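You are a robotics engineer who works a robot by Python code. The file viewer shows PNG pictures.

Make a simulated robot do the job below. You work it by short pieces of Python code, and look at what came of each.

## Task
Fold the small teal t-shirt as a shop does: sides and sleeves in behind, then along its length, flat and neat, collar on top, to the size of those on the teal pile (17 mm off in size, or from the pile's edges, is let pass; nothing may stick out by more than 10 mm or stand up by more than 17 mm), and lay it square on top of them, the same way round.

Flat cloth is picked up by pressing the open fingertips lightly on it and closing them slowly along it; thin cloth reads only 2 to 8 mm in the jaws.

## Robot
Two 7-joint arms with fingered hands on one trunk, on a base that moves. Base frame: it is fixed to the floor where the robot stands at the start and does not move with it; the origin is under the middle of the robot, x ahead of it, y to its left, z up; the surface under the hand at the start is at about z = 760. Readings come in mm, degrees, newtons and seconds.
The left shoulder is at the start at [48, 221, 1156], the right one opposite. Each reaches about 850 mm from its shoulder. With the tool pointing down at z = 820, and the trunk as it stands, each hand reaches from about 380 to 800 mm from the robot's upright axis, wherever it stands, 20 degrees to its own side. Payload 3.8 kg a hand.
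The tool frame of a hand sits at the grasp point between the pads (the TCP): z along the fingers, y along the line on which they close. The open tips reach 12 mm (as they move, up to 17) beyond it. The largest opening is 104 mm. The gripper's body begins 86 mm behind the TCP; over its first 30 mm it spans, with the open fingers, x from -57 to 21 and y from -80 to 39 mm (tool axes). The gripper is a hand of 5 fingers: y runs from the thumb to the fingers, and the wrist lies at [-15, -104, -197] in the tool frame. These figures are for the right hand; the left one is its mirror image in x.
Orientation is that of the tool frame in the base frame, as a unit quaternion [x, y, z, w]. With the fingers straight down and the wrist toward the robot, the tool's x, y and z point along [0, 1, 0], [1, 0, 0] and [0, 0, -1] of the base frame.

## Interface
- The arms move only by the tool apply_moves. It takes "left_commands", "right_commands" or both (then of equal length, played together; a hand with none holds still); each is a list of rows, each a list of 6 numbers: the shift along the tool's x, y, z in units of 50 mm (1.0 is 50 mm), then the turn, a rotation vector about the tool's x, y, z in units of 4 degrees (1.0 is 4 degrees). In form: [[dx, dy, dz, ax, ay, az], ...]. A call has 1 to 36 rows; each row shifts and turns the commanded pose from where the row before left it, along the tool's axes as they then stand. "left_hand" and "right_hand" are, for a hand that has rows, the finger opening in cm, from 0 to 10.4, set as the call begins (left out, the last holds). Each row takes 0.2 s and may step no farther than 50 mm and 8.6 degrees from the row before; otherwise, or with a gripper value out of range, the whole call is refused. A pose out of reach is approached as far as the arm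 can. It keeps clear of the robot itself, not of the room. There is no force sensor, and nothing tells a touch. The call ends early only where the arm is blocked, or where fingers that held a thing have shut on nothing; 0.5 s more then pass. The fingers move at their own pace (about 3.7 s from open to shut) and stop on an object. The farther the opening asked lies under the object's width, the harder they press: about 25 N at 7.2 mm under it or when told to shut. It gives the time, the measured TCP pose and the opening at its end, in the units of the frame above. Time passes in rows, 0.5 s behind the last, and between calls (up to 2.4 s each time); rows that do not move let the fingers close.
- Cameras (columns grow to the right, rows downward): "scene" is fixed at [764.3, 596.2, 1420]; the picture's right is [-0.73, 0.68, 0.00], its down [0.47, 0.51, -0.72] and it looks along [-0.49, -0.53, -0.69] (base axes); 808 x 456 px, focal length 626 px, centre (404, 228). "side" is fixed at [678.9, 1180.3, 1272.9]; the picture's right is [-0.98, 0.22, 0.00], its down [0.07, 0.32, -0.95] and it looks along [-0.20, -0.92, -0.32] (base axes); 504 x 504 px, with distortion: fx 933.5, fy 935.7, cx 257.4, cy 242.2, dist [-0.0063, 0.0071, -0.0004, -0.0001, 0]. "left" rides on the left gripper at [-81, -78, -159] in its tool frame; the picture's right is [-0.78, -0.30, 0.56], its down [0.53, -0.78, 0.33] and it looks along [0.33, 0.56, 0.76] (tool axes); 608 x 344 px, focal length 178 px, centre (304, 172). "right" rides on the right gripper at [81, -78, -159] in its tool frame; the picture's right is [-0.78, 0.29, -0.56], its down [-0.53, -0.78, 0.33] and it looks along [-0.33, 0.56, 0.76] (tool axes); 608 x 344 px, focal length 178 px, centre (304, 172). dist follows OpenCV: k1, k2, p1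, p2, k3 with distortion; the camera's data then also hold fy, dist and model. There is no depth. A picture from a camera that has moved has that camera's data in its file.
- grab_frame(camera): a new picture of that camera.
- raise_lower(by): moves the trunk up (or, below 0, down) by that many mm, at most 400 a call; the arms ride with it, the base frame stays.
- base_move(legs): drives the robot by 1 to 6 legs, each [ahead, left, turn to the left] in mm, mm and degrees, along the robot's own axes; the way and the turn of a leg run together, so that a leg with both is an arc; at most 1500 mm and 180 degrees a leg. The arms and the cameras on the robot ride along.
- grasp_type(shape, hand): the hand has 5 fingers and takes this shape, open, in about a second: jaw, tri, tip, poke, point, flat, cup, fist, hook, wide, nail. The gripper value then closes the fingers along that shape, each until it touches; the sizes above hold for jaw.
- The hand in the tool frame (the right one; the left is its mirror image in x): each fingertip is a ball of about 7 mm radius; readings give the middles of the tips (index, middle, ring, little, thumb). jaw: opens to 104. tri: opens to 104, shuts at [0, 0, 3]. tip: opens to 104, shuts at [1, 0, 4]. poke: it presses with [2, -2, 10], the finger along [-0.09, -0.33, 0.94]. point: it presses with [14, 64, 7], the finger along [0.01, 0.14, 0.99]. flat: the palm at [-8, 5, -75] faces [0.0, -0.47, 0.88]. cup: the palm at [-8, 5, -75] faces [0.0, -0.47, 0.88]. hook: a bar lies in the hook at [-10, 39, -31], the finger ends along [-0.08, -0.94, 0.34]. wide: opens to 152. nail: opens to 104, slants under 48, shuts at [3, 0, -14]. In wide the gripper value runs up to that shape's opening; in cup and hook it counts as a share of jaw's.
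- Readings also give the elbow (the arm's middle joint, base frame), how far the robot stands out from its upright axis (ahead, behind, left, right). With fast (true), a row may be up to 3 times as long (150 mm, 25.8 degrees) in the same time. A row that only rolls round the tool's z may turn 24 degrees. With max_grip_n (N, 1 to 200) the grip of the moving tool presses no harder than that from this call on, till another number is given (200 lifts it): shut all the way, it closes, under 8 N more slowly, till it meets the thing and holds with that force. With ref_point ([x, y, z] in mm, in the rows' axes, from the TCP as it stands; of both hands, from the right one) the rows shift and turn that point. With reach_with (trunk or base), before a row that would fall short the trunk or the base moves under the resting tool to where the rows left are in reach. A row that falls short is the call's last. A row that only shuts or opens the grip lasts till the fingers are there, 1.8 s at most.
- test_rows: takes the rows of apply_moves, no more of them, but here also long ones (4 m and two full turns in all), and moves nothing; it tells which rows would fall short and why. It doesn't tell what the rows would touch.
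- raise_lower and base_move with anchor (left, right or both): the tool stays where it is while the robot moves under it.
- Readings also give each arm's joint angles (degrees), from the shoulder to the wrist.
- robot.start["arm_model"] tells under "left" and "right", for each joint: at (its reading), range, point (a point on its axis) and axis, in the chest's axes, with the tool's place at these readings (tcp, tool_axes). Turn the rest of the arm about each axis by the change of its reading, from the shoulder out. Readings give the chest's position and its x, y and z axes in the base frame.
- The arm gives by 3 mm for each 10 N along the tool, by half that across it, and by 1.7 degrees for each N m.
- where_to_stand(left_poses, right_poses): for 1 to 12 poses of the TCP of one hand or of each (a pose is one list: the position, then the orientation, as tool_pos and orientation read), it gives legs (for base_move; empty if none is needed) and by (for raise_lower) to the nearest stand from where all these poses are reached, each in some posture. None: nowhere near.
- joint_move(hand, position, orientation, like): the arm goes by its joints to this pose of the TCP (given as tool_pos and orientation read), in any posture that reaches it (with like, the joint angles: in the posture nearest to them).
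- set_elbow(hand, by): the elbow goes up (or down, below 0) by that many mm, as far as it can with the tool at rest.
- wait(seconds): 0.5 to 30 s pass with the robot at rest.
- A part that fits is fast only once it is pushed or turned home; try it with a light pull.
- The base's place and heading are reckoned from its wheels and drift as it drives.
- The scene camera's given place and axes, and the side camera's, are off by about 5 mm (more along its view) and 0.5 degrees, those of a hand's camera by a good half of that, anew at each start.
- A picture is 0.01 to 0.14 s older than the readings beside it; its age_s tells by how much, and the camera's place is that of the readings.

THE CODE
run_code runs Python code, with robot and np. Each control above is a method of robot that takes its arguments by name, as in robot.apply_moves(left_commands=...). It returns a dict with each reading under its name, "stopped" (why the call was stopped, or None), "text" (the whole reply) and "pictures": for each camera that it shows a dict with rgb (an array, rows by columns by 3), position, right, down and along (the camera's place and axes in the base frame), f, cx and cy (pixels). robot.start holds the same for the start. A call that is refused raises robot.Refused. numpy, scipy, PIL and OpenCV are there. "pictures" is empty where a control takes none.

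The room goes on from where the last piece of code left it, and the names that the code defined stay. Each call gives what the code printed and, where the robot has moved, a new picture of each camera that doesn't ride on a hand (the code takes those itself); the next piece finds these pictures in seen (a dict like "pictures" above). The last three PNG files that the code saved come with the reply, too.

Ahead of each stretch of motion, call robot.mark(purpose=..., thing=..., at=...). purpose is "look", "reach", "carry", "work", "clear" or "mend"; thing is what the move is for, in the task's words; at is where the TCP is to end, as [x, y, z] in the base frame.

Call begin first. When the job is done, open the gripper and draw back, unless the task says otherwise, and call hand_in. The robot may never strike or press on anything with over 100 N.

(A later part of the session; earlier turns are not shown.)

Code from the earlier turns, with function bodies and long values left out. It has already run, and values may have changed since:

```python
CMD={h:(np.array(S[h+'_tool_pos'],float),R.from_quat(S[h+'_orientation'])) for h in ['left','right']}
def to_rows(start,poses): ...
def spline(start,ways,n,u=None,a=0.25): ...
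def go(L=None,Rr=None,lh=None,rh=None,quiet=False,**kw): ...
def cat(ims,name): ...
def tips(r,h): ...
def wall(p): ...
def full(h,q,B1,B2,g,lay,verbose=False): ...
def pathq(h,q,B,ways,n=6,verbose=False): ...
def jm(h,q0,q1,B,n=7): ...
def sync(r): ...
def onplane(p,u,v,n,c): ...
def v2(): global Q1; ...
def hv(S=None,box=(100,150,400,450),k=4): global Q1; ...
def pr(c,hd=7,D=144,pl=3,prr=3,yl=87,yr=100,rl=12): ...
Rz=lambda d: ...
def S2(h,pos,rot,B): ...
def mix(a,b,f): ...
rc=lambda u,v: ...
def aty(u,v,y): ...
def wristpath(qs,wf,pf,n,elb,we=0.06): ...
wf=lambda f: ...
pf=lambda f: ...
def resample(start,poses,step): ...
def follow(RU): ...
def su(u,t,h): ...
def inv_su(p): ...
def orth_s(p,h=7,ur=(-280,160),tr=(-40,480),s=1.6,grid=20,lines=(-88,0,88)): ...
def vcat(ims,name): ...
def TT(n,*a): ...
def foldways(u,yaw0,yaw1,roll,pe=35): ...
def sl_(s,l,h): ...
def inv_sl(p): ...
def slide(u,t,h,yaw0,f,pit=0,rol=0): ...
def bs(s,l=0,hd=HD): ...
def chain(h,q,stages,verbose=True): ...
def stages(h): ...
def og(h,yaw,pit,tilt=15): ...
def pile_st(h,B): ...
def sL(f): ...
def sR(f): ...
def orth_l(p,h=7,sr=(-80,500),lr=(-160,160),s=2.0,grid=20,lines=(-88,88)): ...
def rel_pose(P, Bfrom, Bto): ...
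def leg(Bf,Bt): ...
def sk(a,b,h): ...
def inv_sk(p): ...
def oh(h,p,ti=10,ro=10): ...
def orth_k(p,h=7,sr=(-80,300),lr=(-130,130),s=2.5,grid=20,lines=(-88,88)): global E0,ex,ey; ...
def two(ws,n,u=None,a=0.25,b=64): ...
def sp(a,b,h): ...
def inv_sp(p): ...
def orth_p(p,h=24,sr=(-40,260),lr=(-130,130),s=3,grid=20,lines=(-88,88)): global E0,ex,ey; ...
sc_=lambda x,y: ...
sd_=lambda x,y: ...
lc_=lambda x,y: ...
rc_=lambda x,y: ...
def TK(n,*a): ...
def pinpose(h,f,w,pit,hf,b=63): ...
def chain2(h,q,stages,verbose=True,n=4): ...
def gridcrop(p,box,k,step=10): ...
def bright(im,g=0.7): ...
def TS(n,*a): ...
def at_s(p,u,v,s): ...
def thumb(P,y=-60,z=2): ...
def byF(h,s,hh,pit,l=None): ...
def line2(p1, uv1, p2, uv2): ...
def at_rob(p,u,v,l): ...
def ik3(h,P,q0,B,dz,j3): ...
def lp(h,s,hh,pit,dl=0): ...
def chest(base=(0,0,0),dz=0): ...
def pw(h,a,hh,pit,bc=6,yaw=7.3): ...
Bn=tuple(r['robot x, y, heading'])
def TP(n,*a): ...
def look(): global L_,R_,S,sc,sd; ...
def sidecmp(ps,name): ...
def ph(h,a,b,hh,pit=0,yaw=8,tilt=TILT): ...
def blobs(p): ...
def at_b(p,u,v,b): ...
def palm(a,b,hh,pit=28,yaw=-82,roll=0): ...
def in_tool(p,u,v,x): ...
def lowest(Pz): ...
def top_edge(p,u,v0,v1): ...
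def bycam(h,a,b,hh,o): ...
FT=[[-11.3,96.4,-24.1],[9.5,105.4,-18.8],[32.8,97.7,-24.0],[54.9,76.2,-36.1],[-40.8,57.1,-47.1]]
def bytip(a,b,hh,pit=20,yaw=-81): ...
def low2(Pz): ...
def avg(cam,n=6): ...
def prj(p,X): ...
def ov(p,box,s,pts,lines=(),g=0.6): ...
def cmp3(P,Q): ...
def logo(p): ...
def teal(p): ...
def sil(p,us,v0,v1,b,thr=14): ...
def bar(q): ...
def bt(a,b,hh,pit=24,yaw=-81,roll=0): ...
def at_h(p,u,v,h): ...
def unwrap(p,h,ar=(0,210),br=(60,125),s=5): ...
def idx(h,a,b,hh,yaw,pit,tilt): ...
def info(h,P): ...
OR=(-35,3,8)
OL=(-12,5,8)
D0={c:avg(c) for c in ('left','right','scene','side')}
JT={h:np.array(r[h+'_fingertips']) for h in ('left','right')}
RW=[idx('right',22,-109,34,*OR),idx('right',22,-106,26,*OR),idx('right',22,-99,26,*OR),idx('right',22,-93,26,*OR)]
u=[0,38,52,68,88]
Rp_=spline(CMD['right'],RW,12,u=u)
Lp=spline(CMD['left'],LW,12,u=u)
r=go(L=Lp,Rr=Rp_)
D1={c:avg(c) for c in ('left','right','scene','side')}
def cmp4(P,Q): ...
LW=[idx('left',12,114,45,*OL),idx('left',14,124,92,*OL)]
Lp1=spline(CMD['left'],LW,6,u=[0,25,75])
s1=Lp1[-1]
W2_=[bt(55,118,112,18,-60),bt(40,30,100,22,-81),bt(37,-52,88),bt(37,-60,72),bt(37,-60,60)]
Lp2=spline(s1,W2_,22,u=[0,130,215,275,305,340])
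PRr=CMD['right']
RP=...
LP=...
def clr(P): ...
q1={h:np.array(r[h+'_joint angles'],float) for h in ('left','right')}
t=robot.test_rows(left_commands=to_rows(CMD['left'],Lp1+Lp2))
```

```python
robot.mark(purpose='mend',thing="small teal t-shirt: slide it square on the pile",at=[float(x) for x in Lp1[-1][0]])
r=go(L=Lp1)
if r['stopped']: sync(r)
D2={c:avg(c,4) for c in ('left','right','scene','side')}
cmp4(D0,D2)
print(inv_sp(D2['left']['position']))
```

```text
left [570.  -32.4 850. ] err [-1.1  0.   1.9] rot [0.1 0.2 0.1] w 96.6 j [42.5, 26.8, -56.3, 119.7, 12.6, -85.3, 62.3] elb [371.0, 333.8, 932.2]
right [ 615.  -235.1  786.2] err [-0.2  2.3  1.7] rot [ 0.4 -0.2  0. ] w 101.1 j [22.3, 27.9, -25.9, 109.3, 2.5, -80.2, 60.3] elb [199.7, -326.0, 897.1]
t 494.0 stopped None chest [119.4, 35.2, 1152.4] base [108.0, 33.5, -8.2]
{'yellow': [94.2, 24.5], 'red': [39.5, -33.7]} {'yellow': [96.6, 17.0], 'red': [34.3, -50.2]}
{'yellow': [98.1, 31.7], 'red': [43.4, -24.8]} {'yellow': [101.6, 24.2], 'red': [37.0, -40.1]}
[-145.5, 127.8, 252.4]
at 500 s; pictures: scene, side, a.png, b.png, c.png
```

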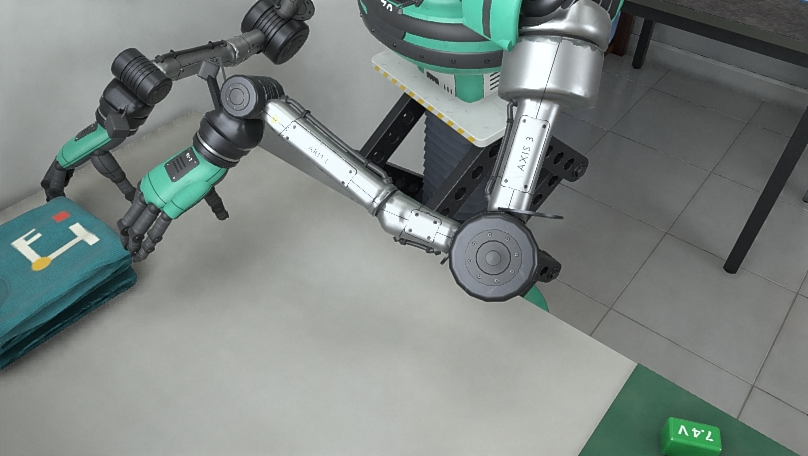

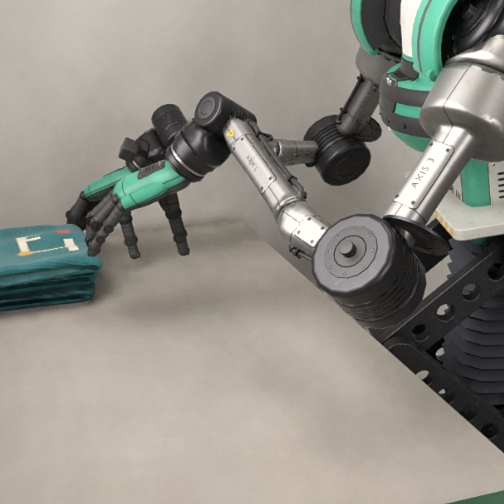

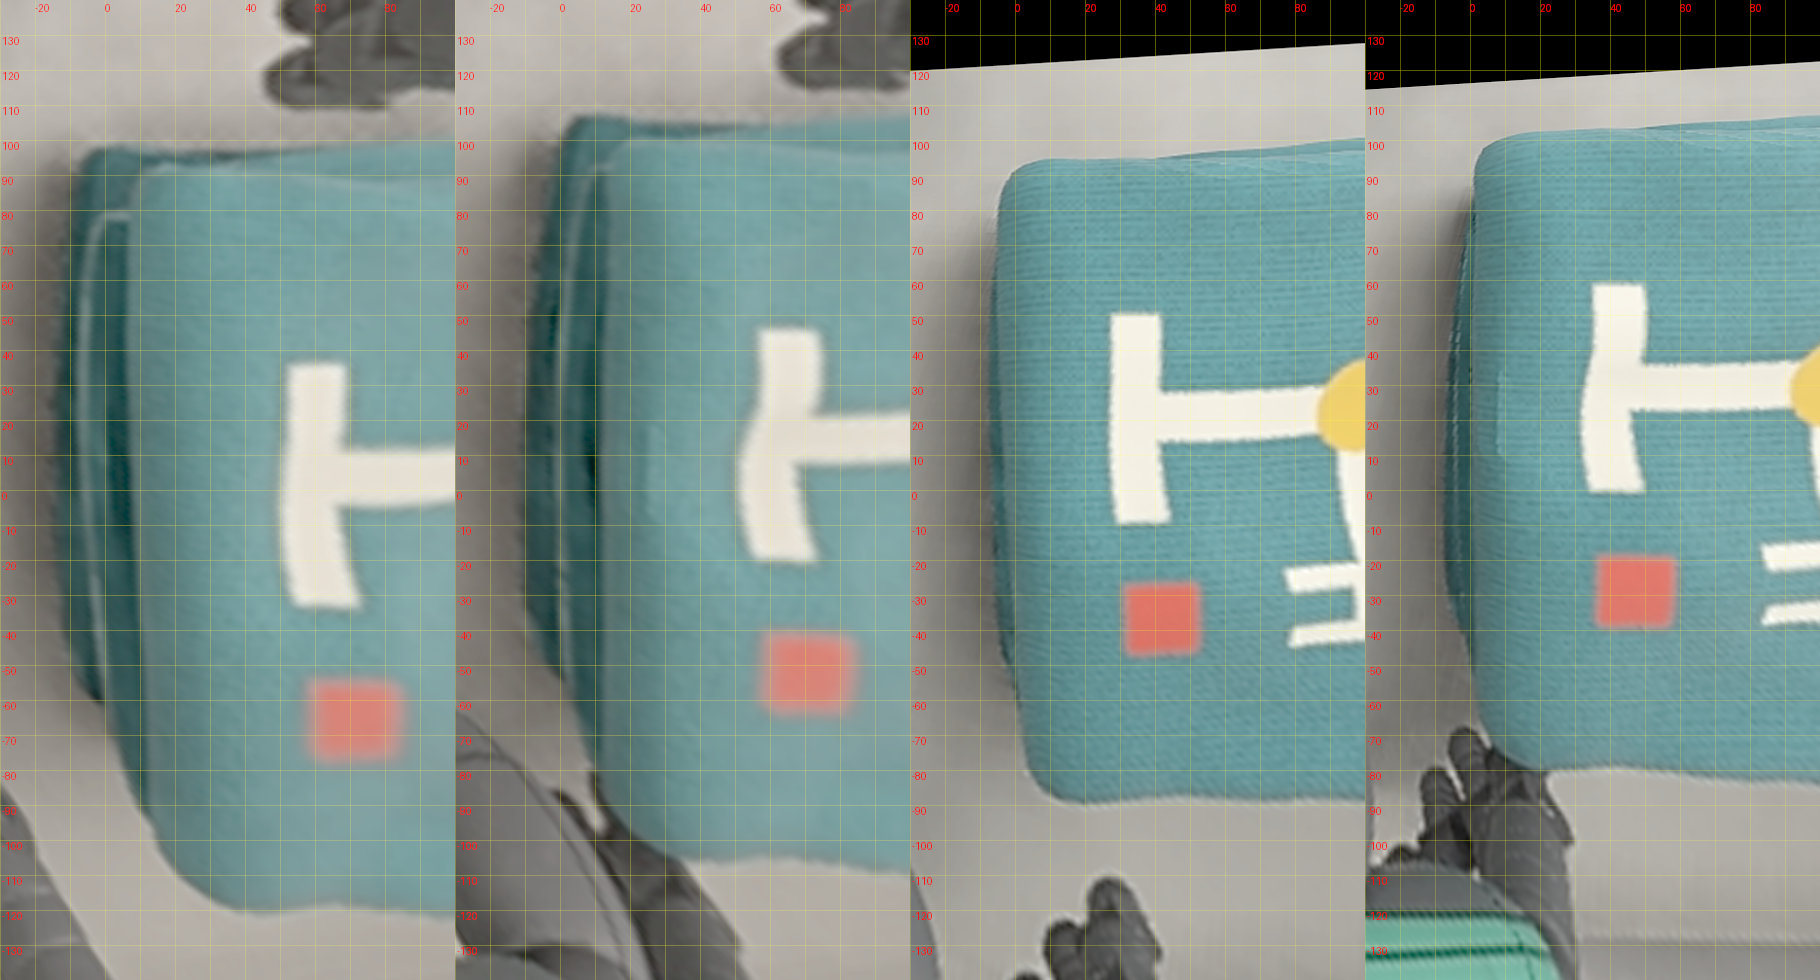

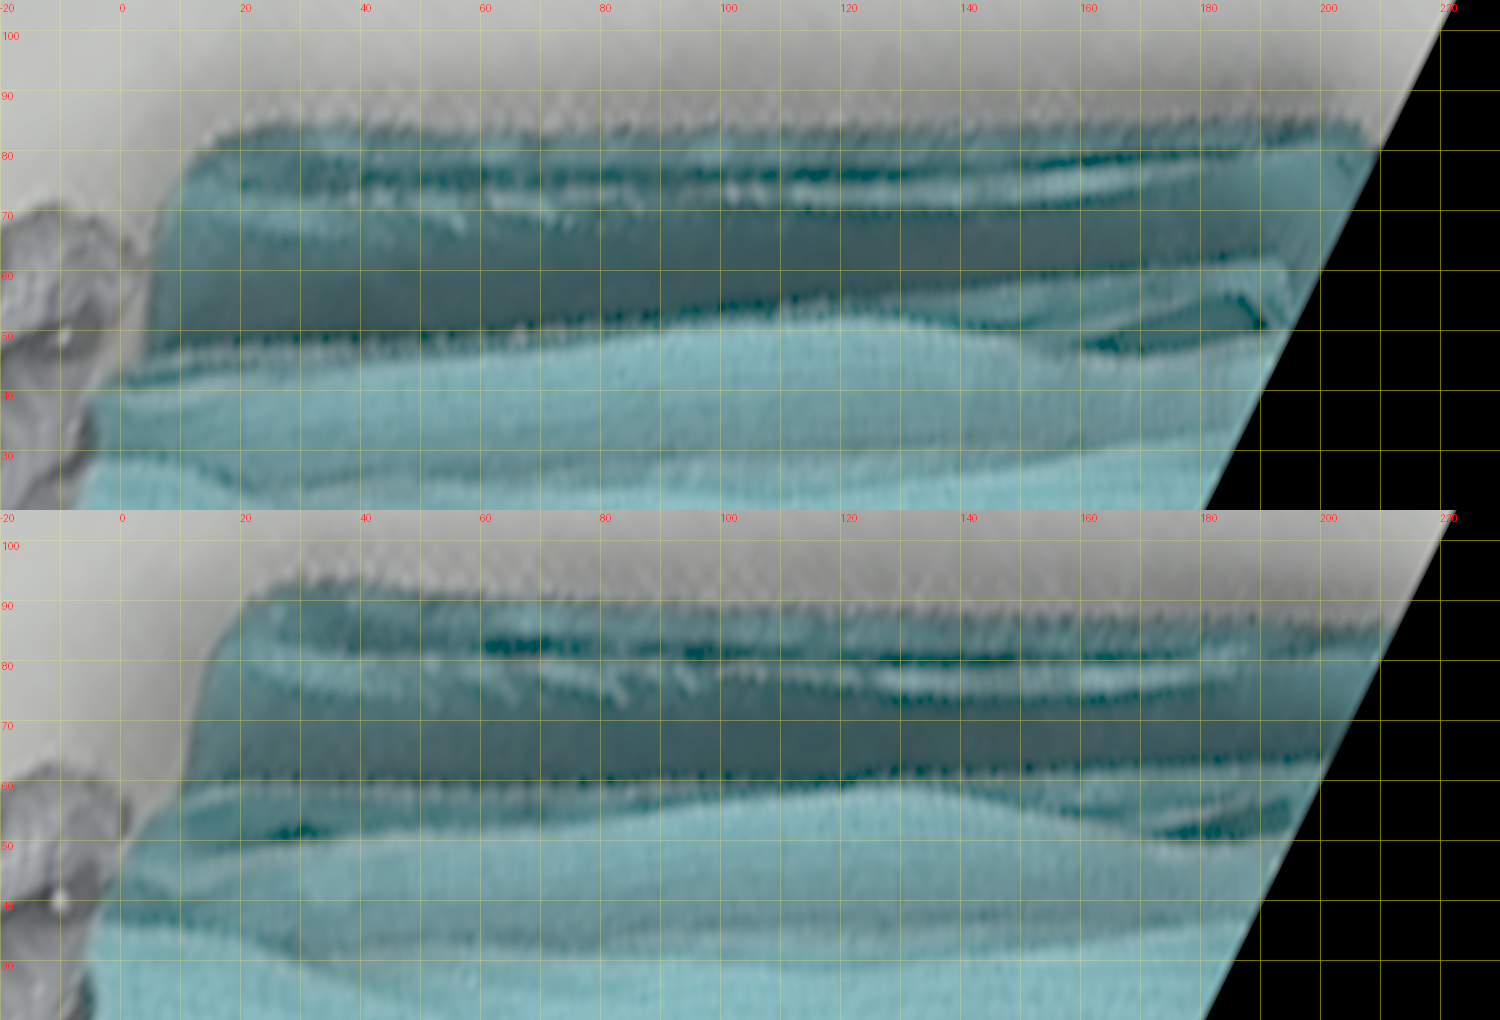

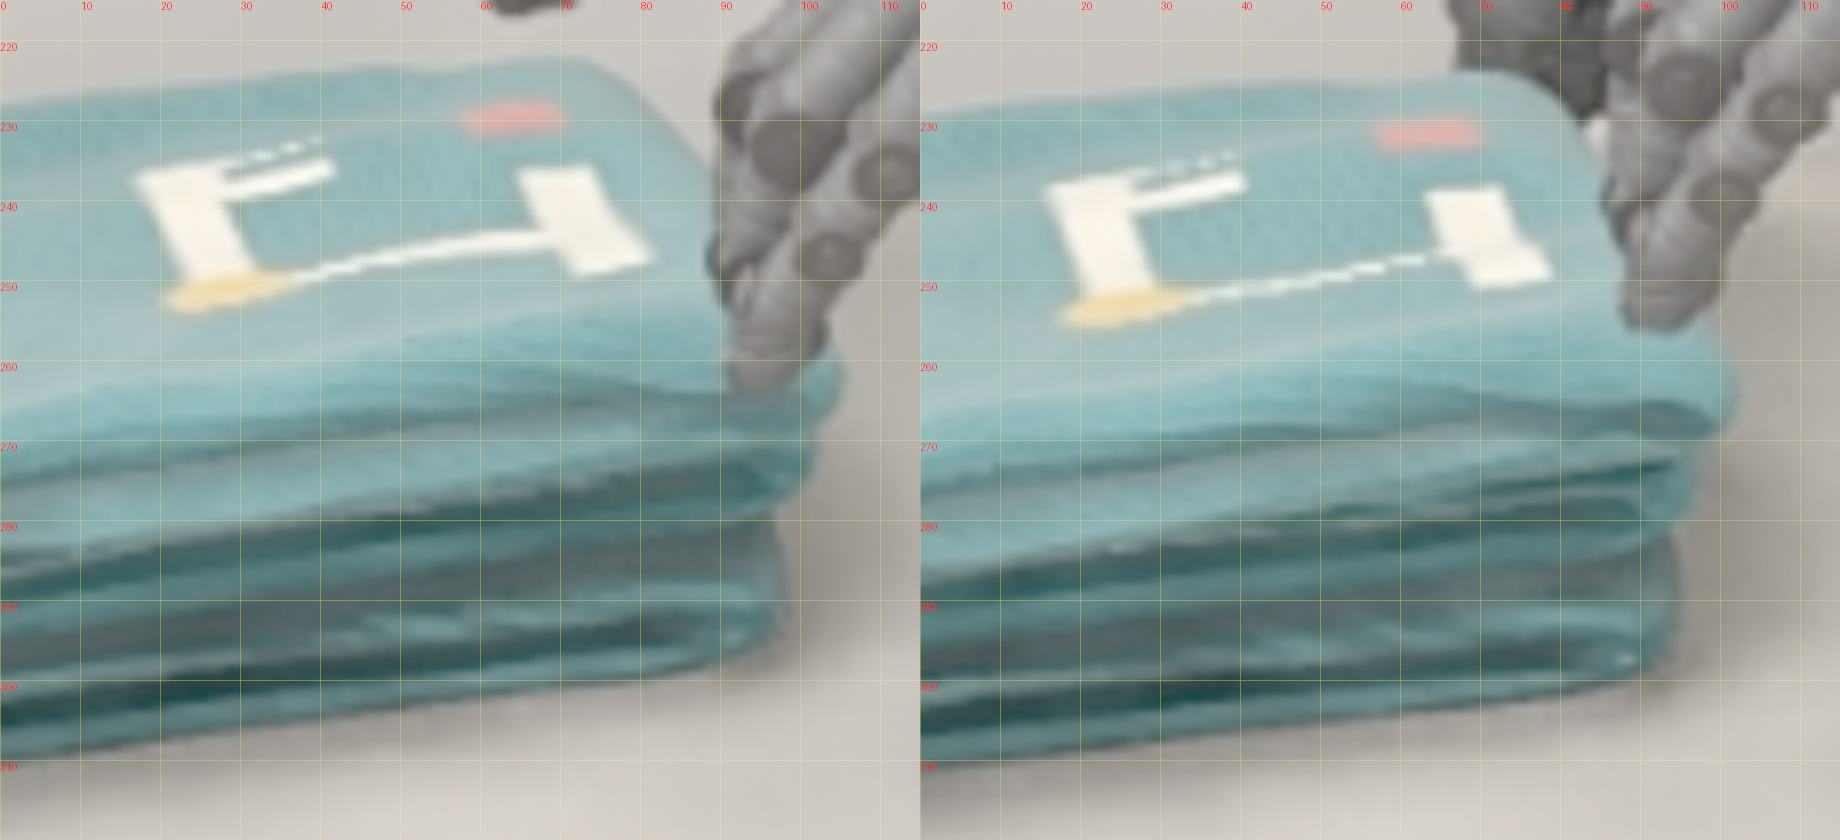

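```python
W2_=[bt(85,150,105,14,-45),bt(120,140,68,20,-81),bt(123,124,46,20,-81)]
Lp2=spline(CMD['left'],W2_,16,u=[0,105,205,255])
for P in Lp2[1::2]: print(inv_sp(P[0]+P[1].apply(FT[1])),inv_sp(P[0]+P[1].apply(FT[4])),clr(P),round(low2(P)))
t=robot.test_rows(left_commands=to_rows(CMD['left'],Lp2)); print(t['text'][:100])
assert 'every row is in reach' in t['text']
robot.mark(purpose='reach',thing="small teal t-shirt: the lower half's bulging left edge",at=[float(x) for x in Lp2[-1][0]])
r=robot.grasp_type(shape='flat',hand='left'); print(np.round(r['left_fingertips'],1),r['stopped'])
r=go(L=Lp2)
if r['stopped']: sync(r)
T=tips(r,'left'); print([inv_sp(p) for p in T])
D3={c:avg(c,3) for c in ('left','right','scene')}
ln=[([sp(a,106,h) for a in (60,100,140,180)],c) for h,c in ((40,(255,255,0)),(50,(255,0,255)),(60,(0,0,255)))]
cat([ov(D3['scene'],(0,260,120,360),8,T,ln),ov(D3['left'],(240,60,360,160),8,T,ln)],'/tmp/a.png')
vcat([bright(orth_p(p,50,(-20,230),(50,135),6,10,()),0.7) for p in (D2['right'],D3['right'])],'/tmp/b.png')
```

```text
[65.0, 132.6, 115.8] [-1.4, 112.0, 144.5] (53, 'th', 'cam') 109
[73.1, 144.6, 113.9] [2.2, 136.4, 137.7] (76, 'th', 'cam') 107
[81.9, 150.5, 108.3] [9.1, 157.0, 126.5] (100, 'th', 'cam') 101
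[93.6, 147.3, 98.3] [23.5, 170.4, 113.1] (123, 'th', 'cam') 91
[116.3, 142.8, 83.2] [53.8, 182.7, 95.8] (155, 'th', 'cam') 76
[120.1, 140.0, 67.8] [68.8, 194.2, 77.9] (177, 'ix', 'cam') 61
[123.4, 130.7, 52.3] [72.1, 184.9, 62.3] (183, 'th', 'cam') 45
[123.0, 124.0, 46.0] [71.7, 178.2, 56.1] (183, 'th', 'cam') 39
every row is in reach
left fingertips at the last pose, as now bent (base frame): [[713.0, -3.0, 770
[[-12.   94.8 -21.7]
 [ 10.8 104.6 -16.4]
 [ 32.3  93.  -19. ]
 [ 54.4  73.4 -31.3]
 [-47.9  52.3 -45.7]] None
left [710.1  53.6 752.2] err [-1.6 -0.3  0.9] rot [ 0.1 -0.   0.1] w 96.0 j [54.7, 31.9, -55.4, 60.6, 111.3, -52.5, -77.4] elb [407.9, 351.9, 980.0]
right [ 615.1 -235.1  786.1] err [-0.1  2.3  1.6] rot [ 0.4 -0.2  0. ] w 101.1 j [22.3, 27.9, -25.9, 109.2, 2.5, -80.1, 60.3] elb [198.8, -326.0, 897.9]
t 506.6 stopped None chest [119.4, 35.2, 1152.7] base [108.0, 33.5, -8.2]
[[101.4, 134.2, 49.5], [123.1, 123.2, 46.2], [143.8, 134.1, 48.0], [166.3, 159.5, 50.1], [70.5, 177.6, 56.3]]
at 507 s; pictures: scene, side, a.png, b.png
```

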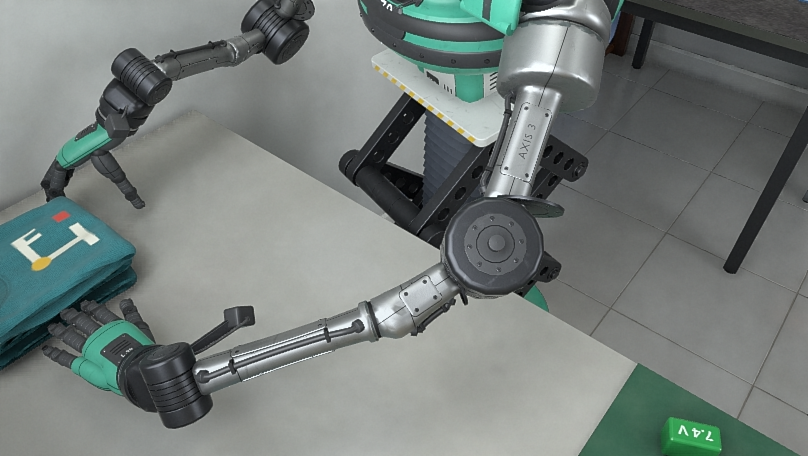

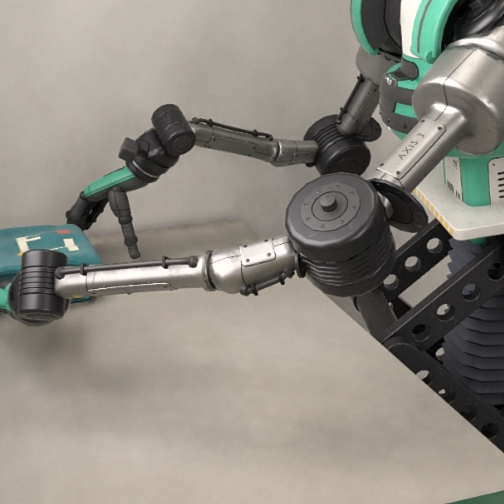

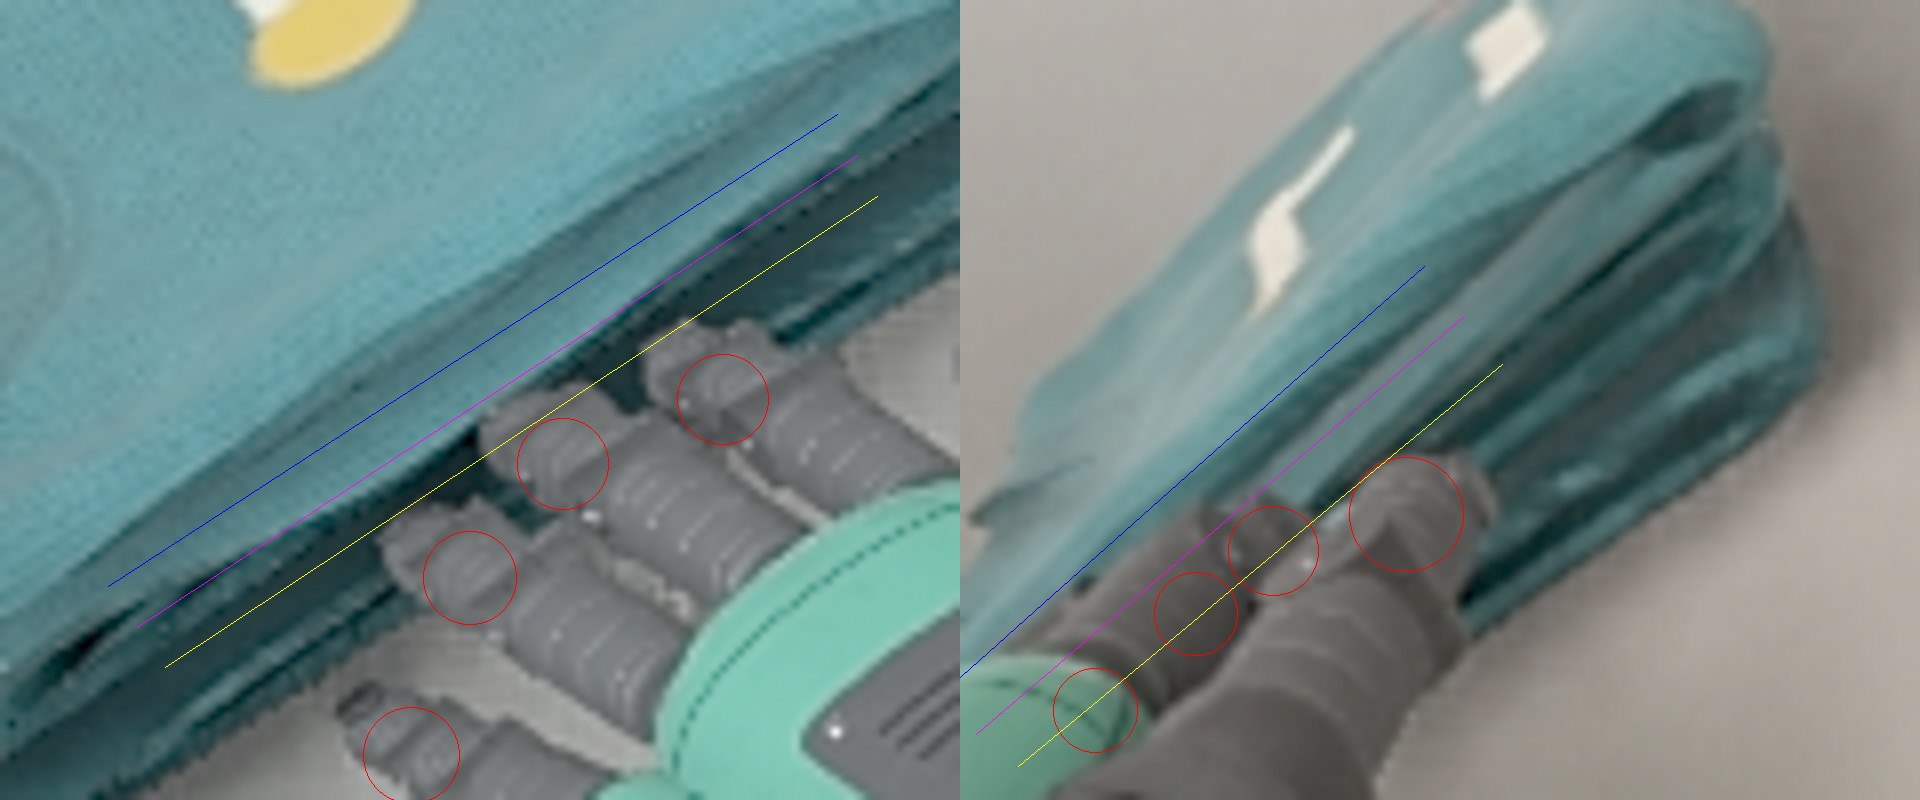

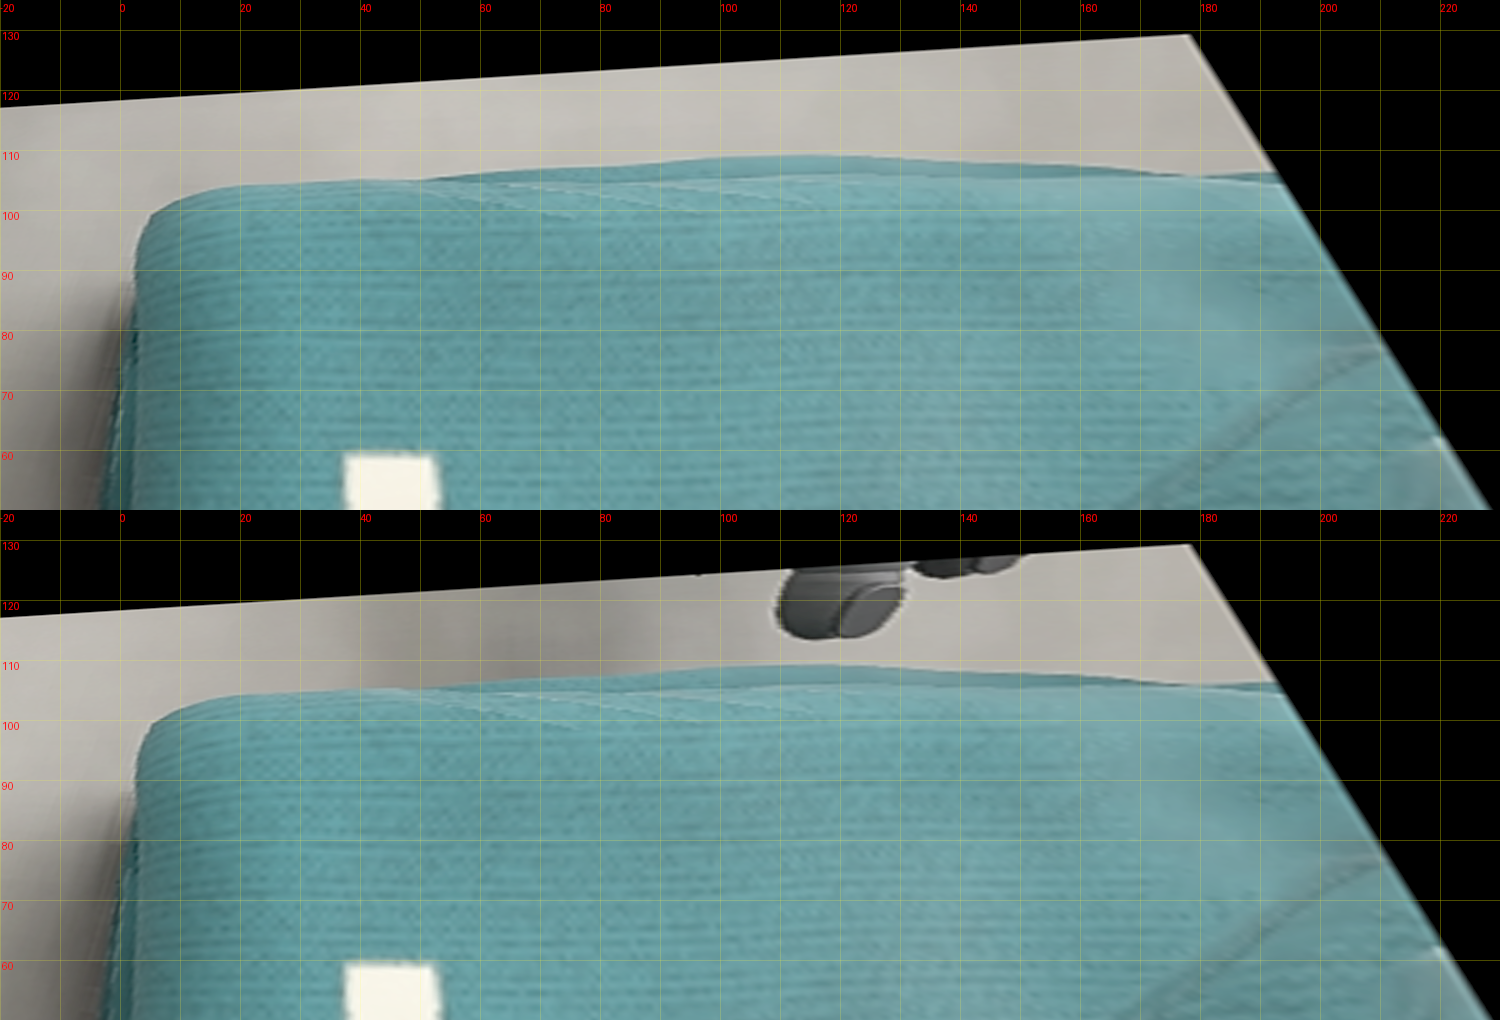

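```python
Lp=spline(CMD['left'],[bt(123,98,46,20,-81)],8)
t=robot.test_rows(left_commands=to_rows(CMD['left'],Lp)); print(t['text'][:60])
assert 'every row is in reach' in t['text']
robot.mark(purpose='work',thing="small teal t-shirt: tuck in the lower half's left edge",at=[float(x) for x in Lp[-1][0]])
r=go(L=Lp)
if r['stopped']: sync(r)
T=tips(r,'left'); print([inv_sp(p) for p in T])
D4={c:avg(c,3) for c in ('left','right','scene')}
def cmp5(P,Q):
    cat([bright(gridcrop(p,(240,50,380,170),7),0.55) for p in (P['left'],Q['left'])],'/tmp/a.png')
    vcat([bright(orth_p(p,50,(-20,230),(50,135),6,10,()),0.7) for p in (P['right'],Q['right'])],'/tmp/b.png')
    vcat([bright(orth_p(p,0,(-20,230),(10,105),6,10,()),0.45) for p in (P['scene'],Q['scene'])],'/tmp/c.png')
    for q in (P,Q): print(logo(q['right']),logo(q['scene']))
cmp5(D3,D4)
```

```text
every row is in reach
left fingertips at the last pose, as n
left [713.6  28.1 752.8] err [-1.7 -0.1  1.5] rot [-0.1 -0.   0.1] w 96.0 j [56.8, 28.9, -57.9, 58.4, 111.5, -50.7, -76.5] elb [416.1, 337.0, 982.0]
right [ 615.1 -235.2  786.5] err [-0.1  2.2  2. ] rot [ 0.4 -0.2  0. ] w 103.9 j [22.3, 27.9, -25.9, 109.3, 2.5, -80.2, 60.3] elb [199.9, -326.1, 898.0]
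t 508.6 stopped None chest [119.3, 35.3, 1152.5] base [108.0, 33.5, -8.2]
[[101.3, 108.7, 50.4], [122.5, 98.7, 49.2], [143.7, 108.5, 48.9], [166.3, 134.0, 50.9], [70.4, 152.1, 57.0]]
{'yellow': [98.2, 31.7], 'red': [43.5, -24.7]} {'yellow': [101.6, 24.2], 'red': [36.9, -40.1]}
{'yellow': [98.1, 30.8], 'red': [42.7, -24.8]} {'yellow': [101.6, 23.1], 'red': [36.4, -40.0]}
at 509 s; pictures: scene, side, a.png, b.png, c.png
```

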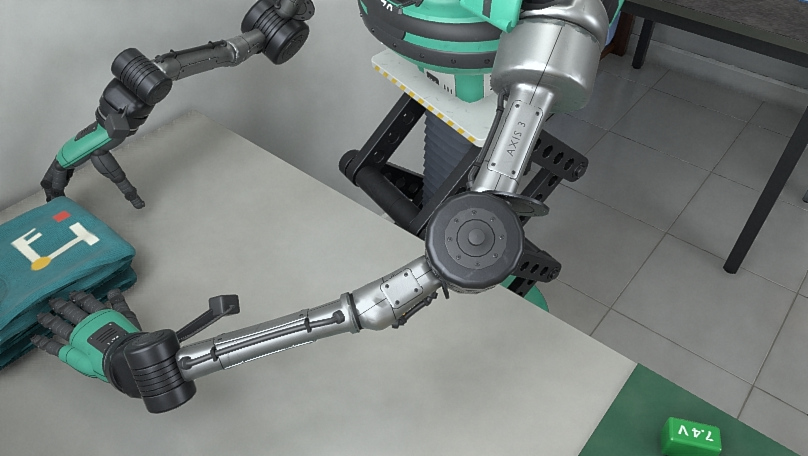

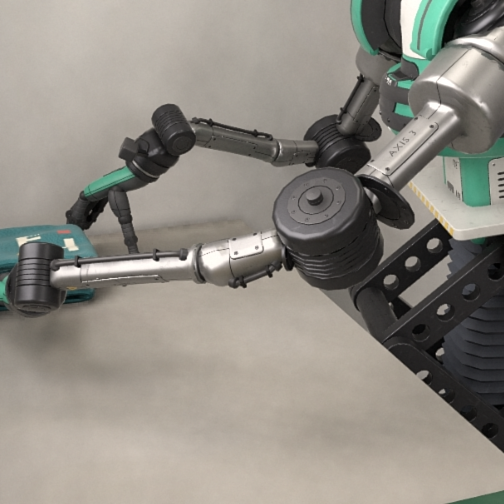

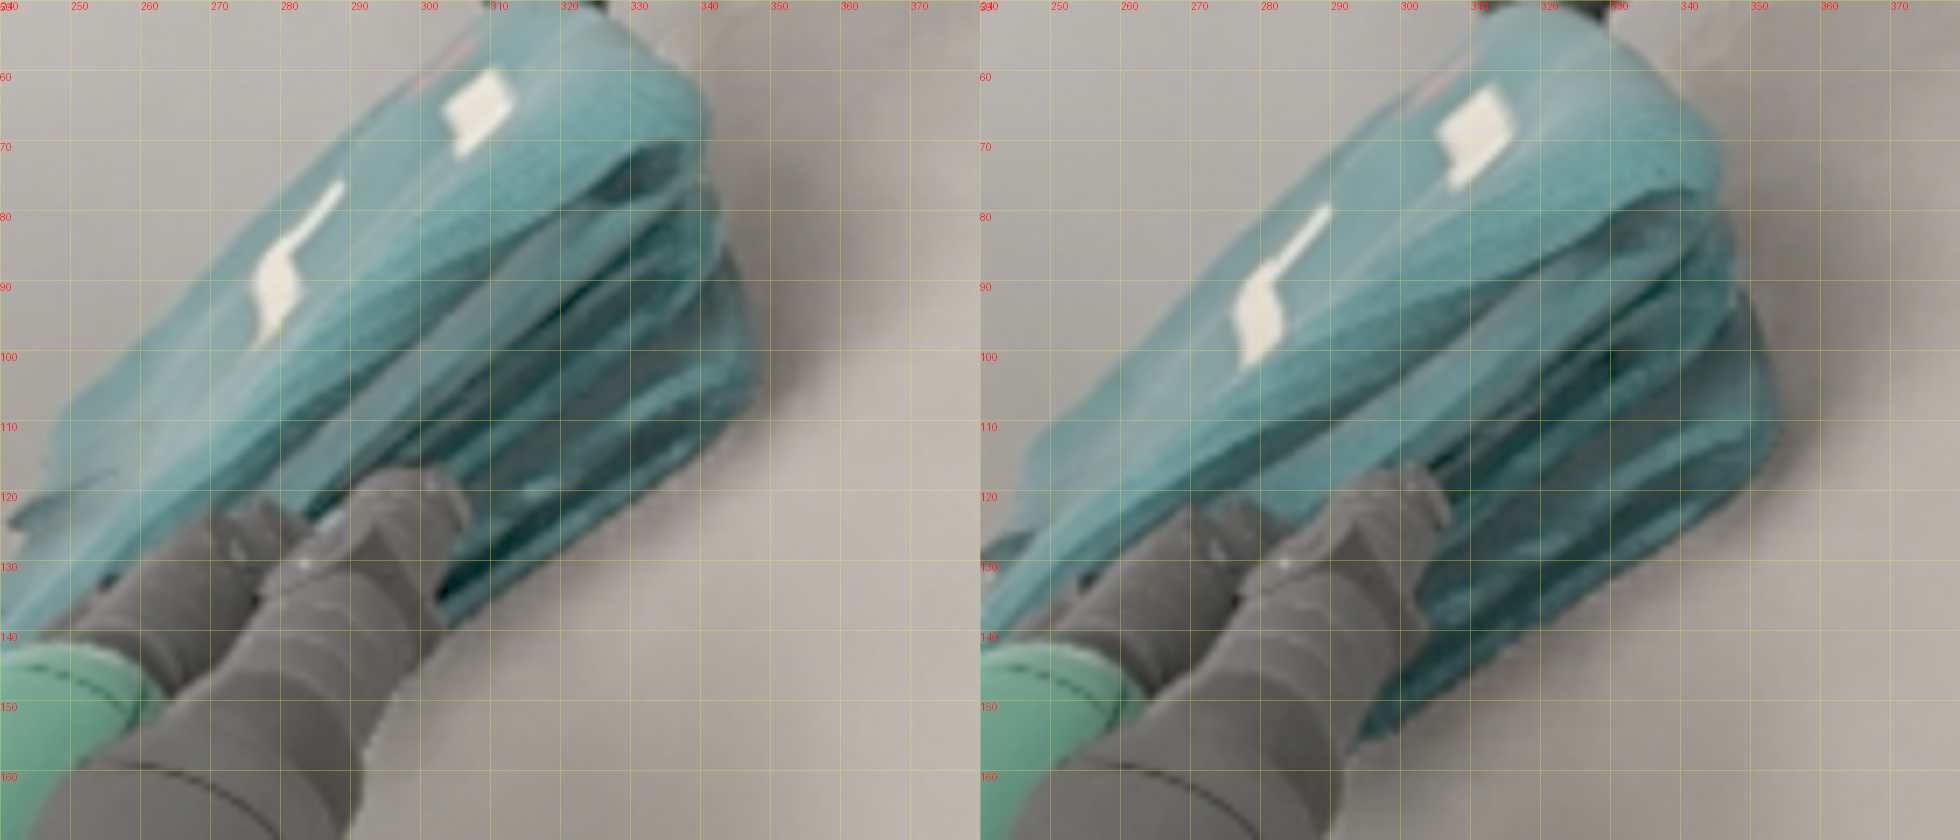

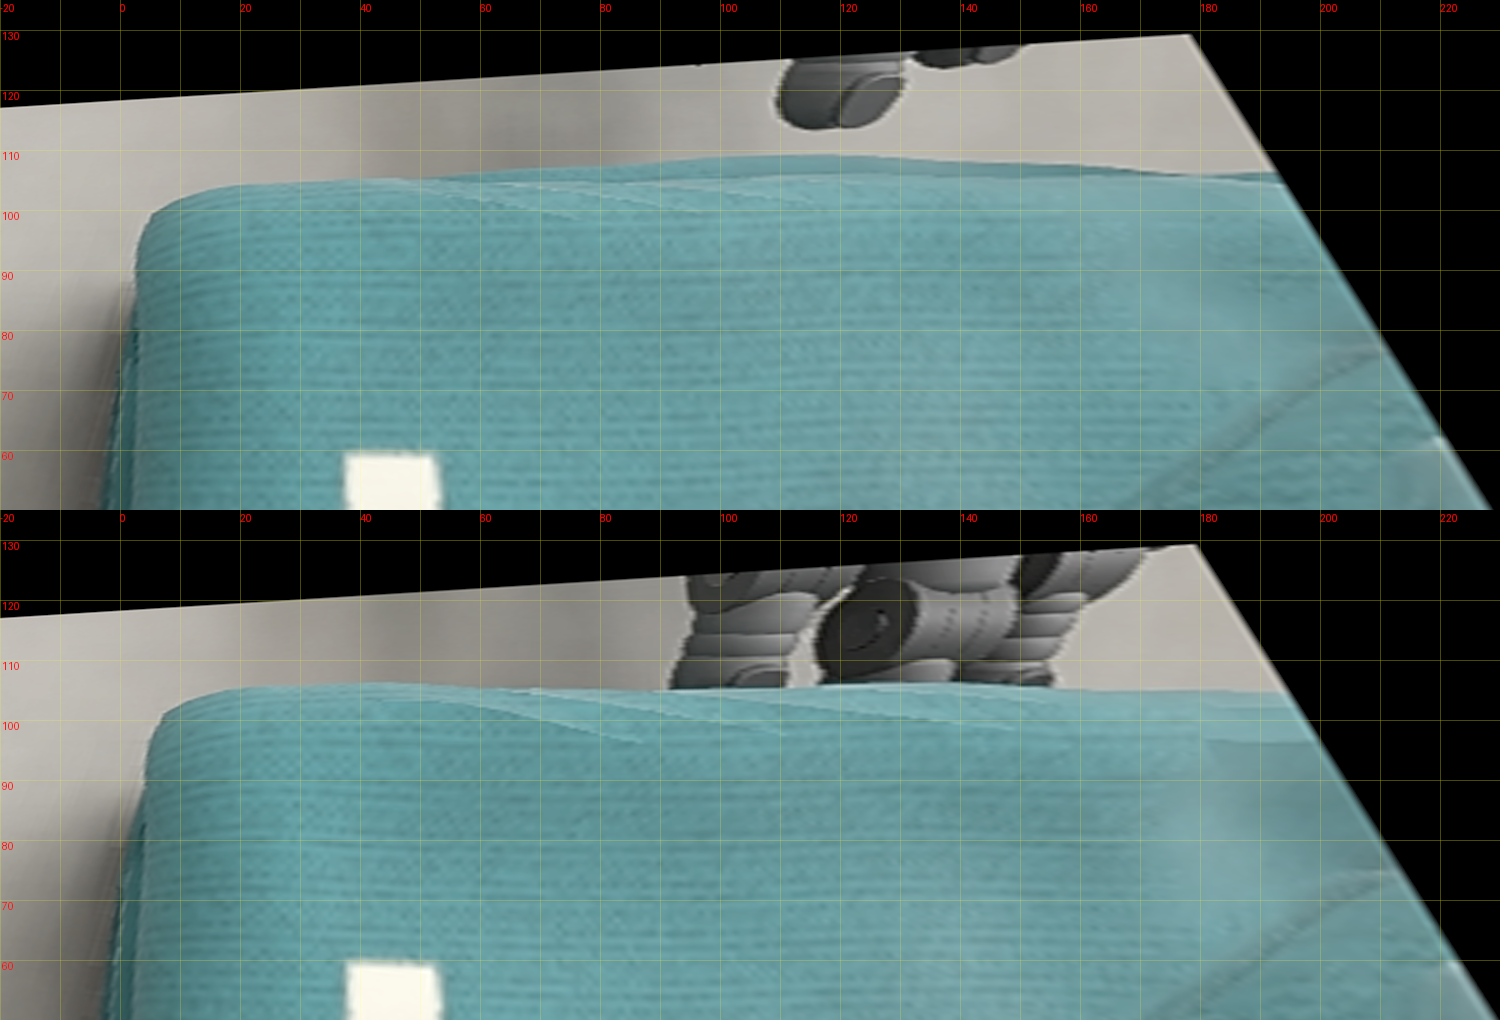

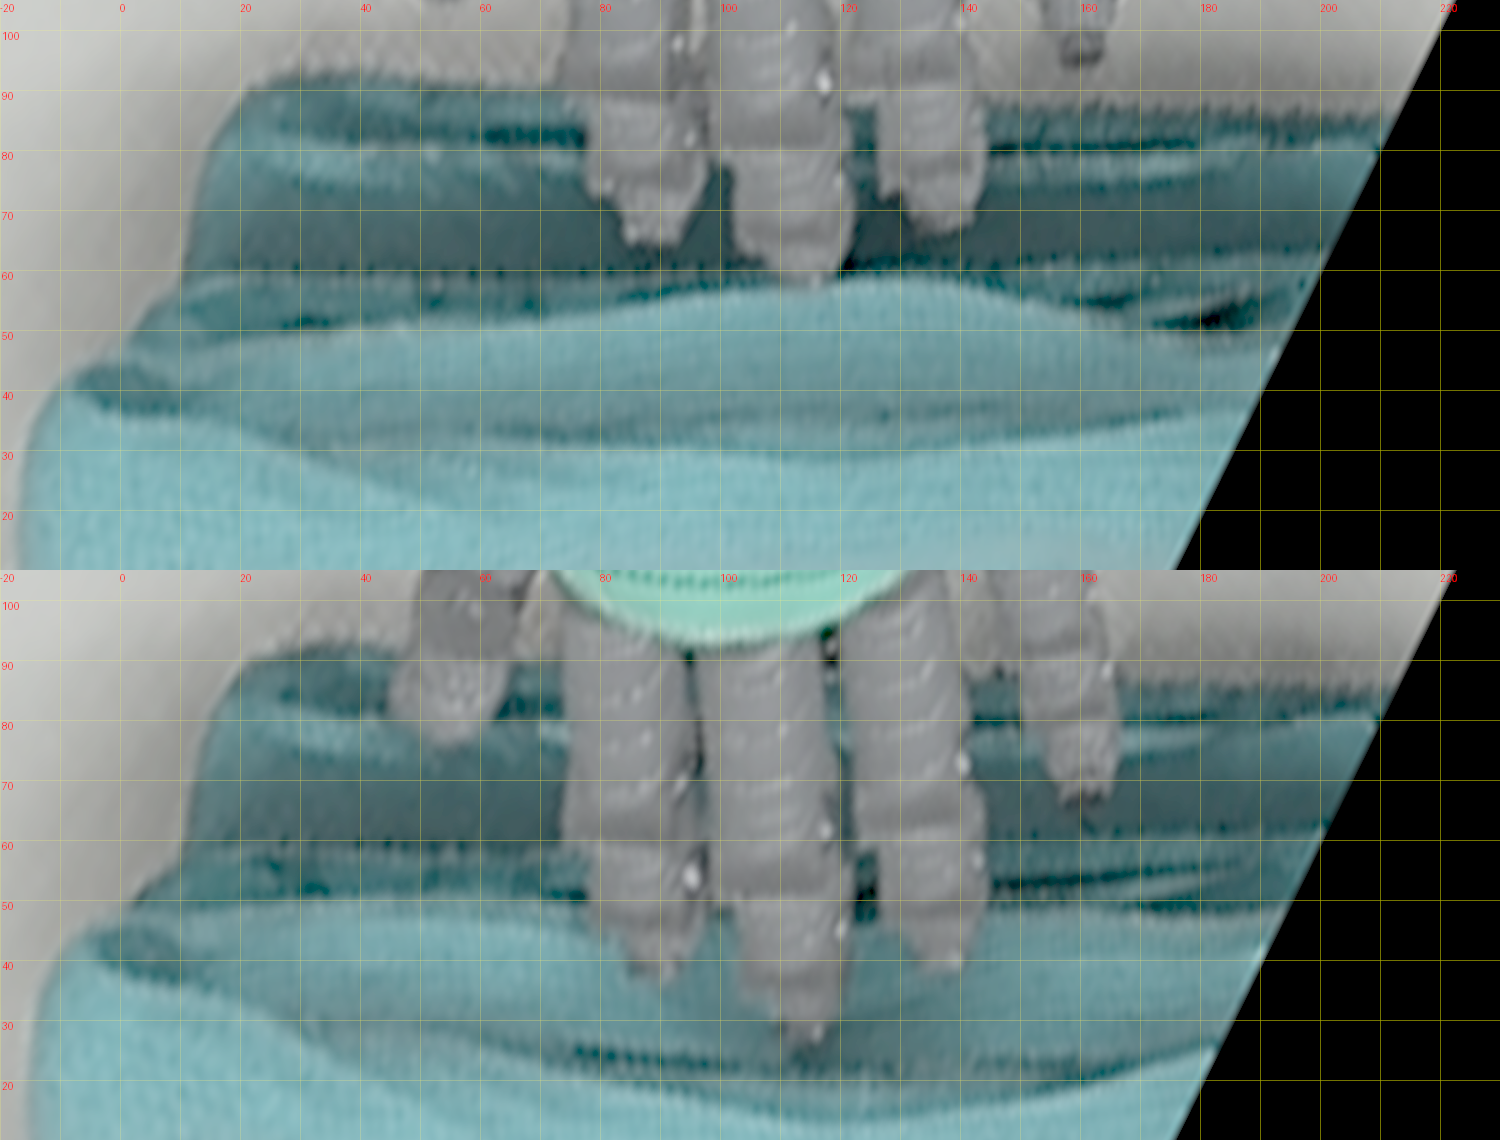

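```python
Lp=spline(CMD['left'],[bt(123,92,46.5,20,-81)],3)
Lp+=spline(Lp[-1],[bt(123,94,50,20,-81),bt(123,108,51,20,-81),bt(123,128,53,20,-81)],8,u=[0,8,24,40])
t=robot.test_rows(left_commands=to_rows(CMD['left'],Lp)); print(t['text'][:60])
assert 'every row is in reach' in t['text']
robot.mark(purpose='work',thing="small teal t-shirt: tuck in the lower half's left edge",at=[float(x) for x in Lp[-1][0]])
r=go(L=Lp)
if r['stopped']: sync(r)
T=tips(r,'left'); print([inv_sp(p) for p in T])
D5={c:avg(c,3) for c in ('left','right','scene')}
cmp5(D3,D5)
```

```text
every row is in reach
left fingertips at the last pose, as n
left [709.2  57.2 758.8] err [-1.9 -0.7  0.5] rot [ 0.1 -0.   0.1] w 96.0 j [55.1, 33.3, -56.0, 62.3, 111.9, -52.4, -76.5] elb [407.0, 359.0, 984.0]
right [ 615.4 -235.3  786.2] err [0.2 2.1 1.7] rot [ 0.4 -0.2  0. ] w 101.6 j [22.4, 27.9, -25.9, 109.2, 2.6, -80.2, 60.3] elb [199.9, -326.1, 898.0]
t 511.3 stopped None chest [119.5, 35.2, 1152.5] base [108.0, 33.5, -8.2]
[[101.0, 137.9, 56.1], [122.2, 127.1, 55.0], [143.4, 137.7, 54.6], [166.2, 162.3, 57.6], [70.1, 181.3, 62.9]]
{'yellow': [98.2, 31.7], 'red': [43.5, -24.7]} {'yellow': [101.6, 24.2], 'red': [36.9, -40.1]}
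{'yellow': [98.4, 30.9], 'red': [42.5, -24.3]} {'yellow': [101.5, 23.0], 'red': [36.1, -39.6]}
at 511 s; pictures: scene, side, a.png, b.png, c.png
```

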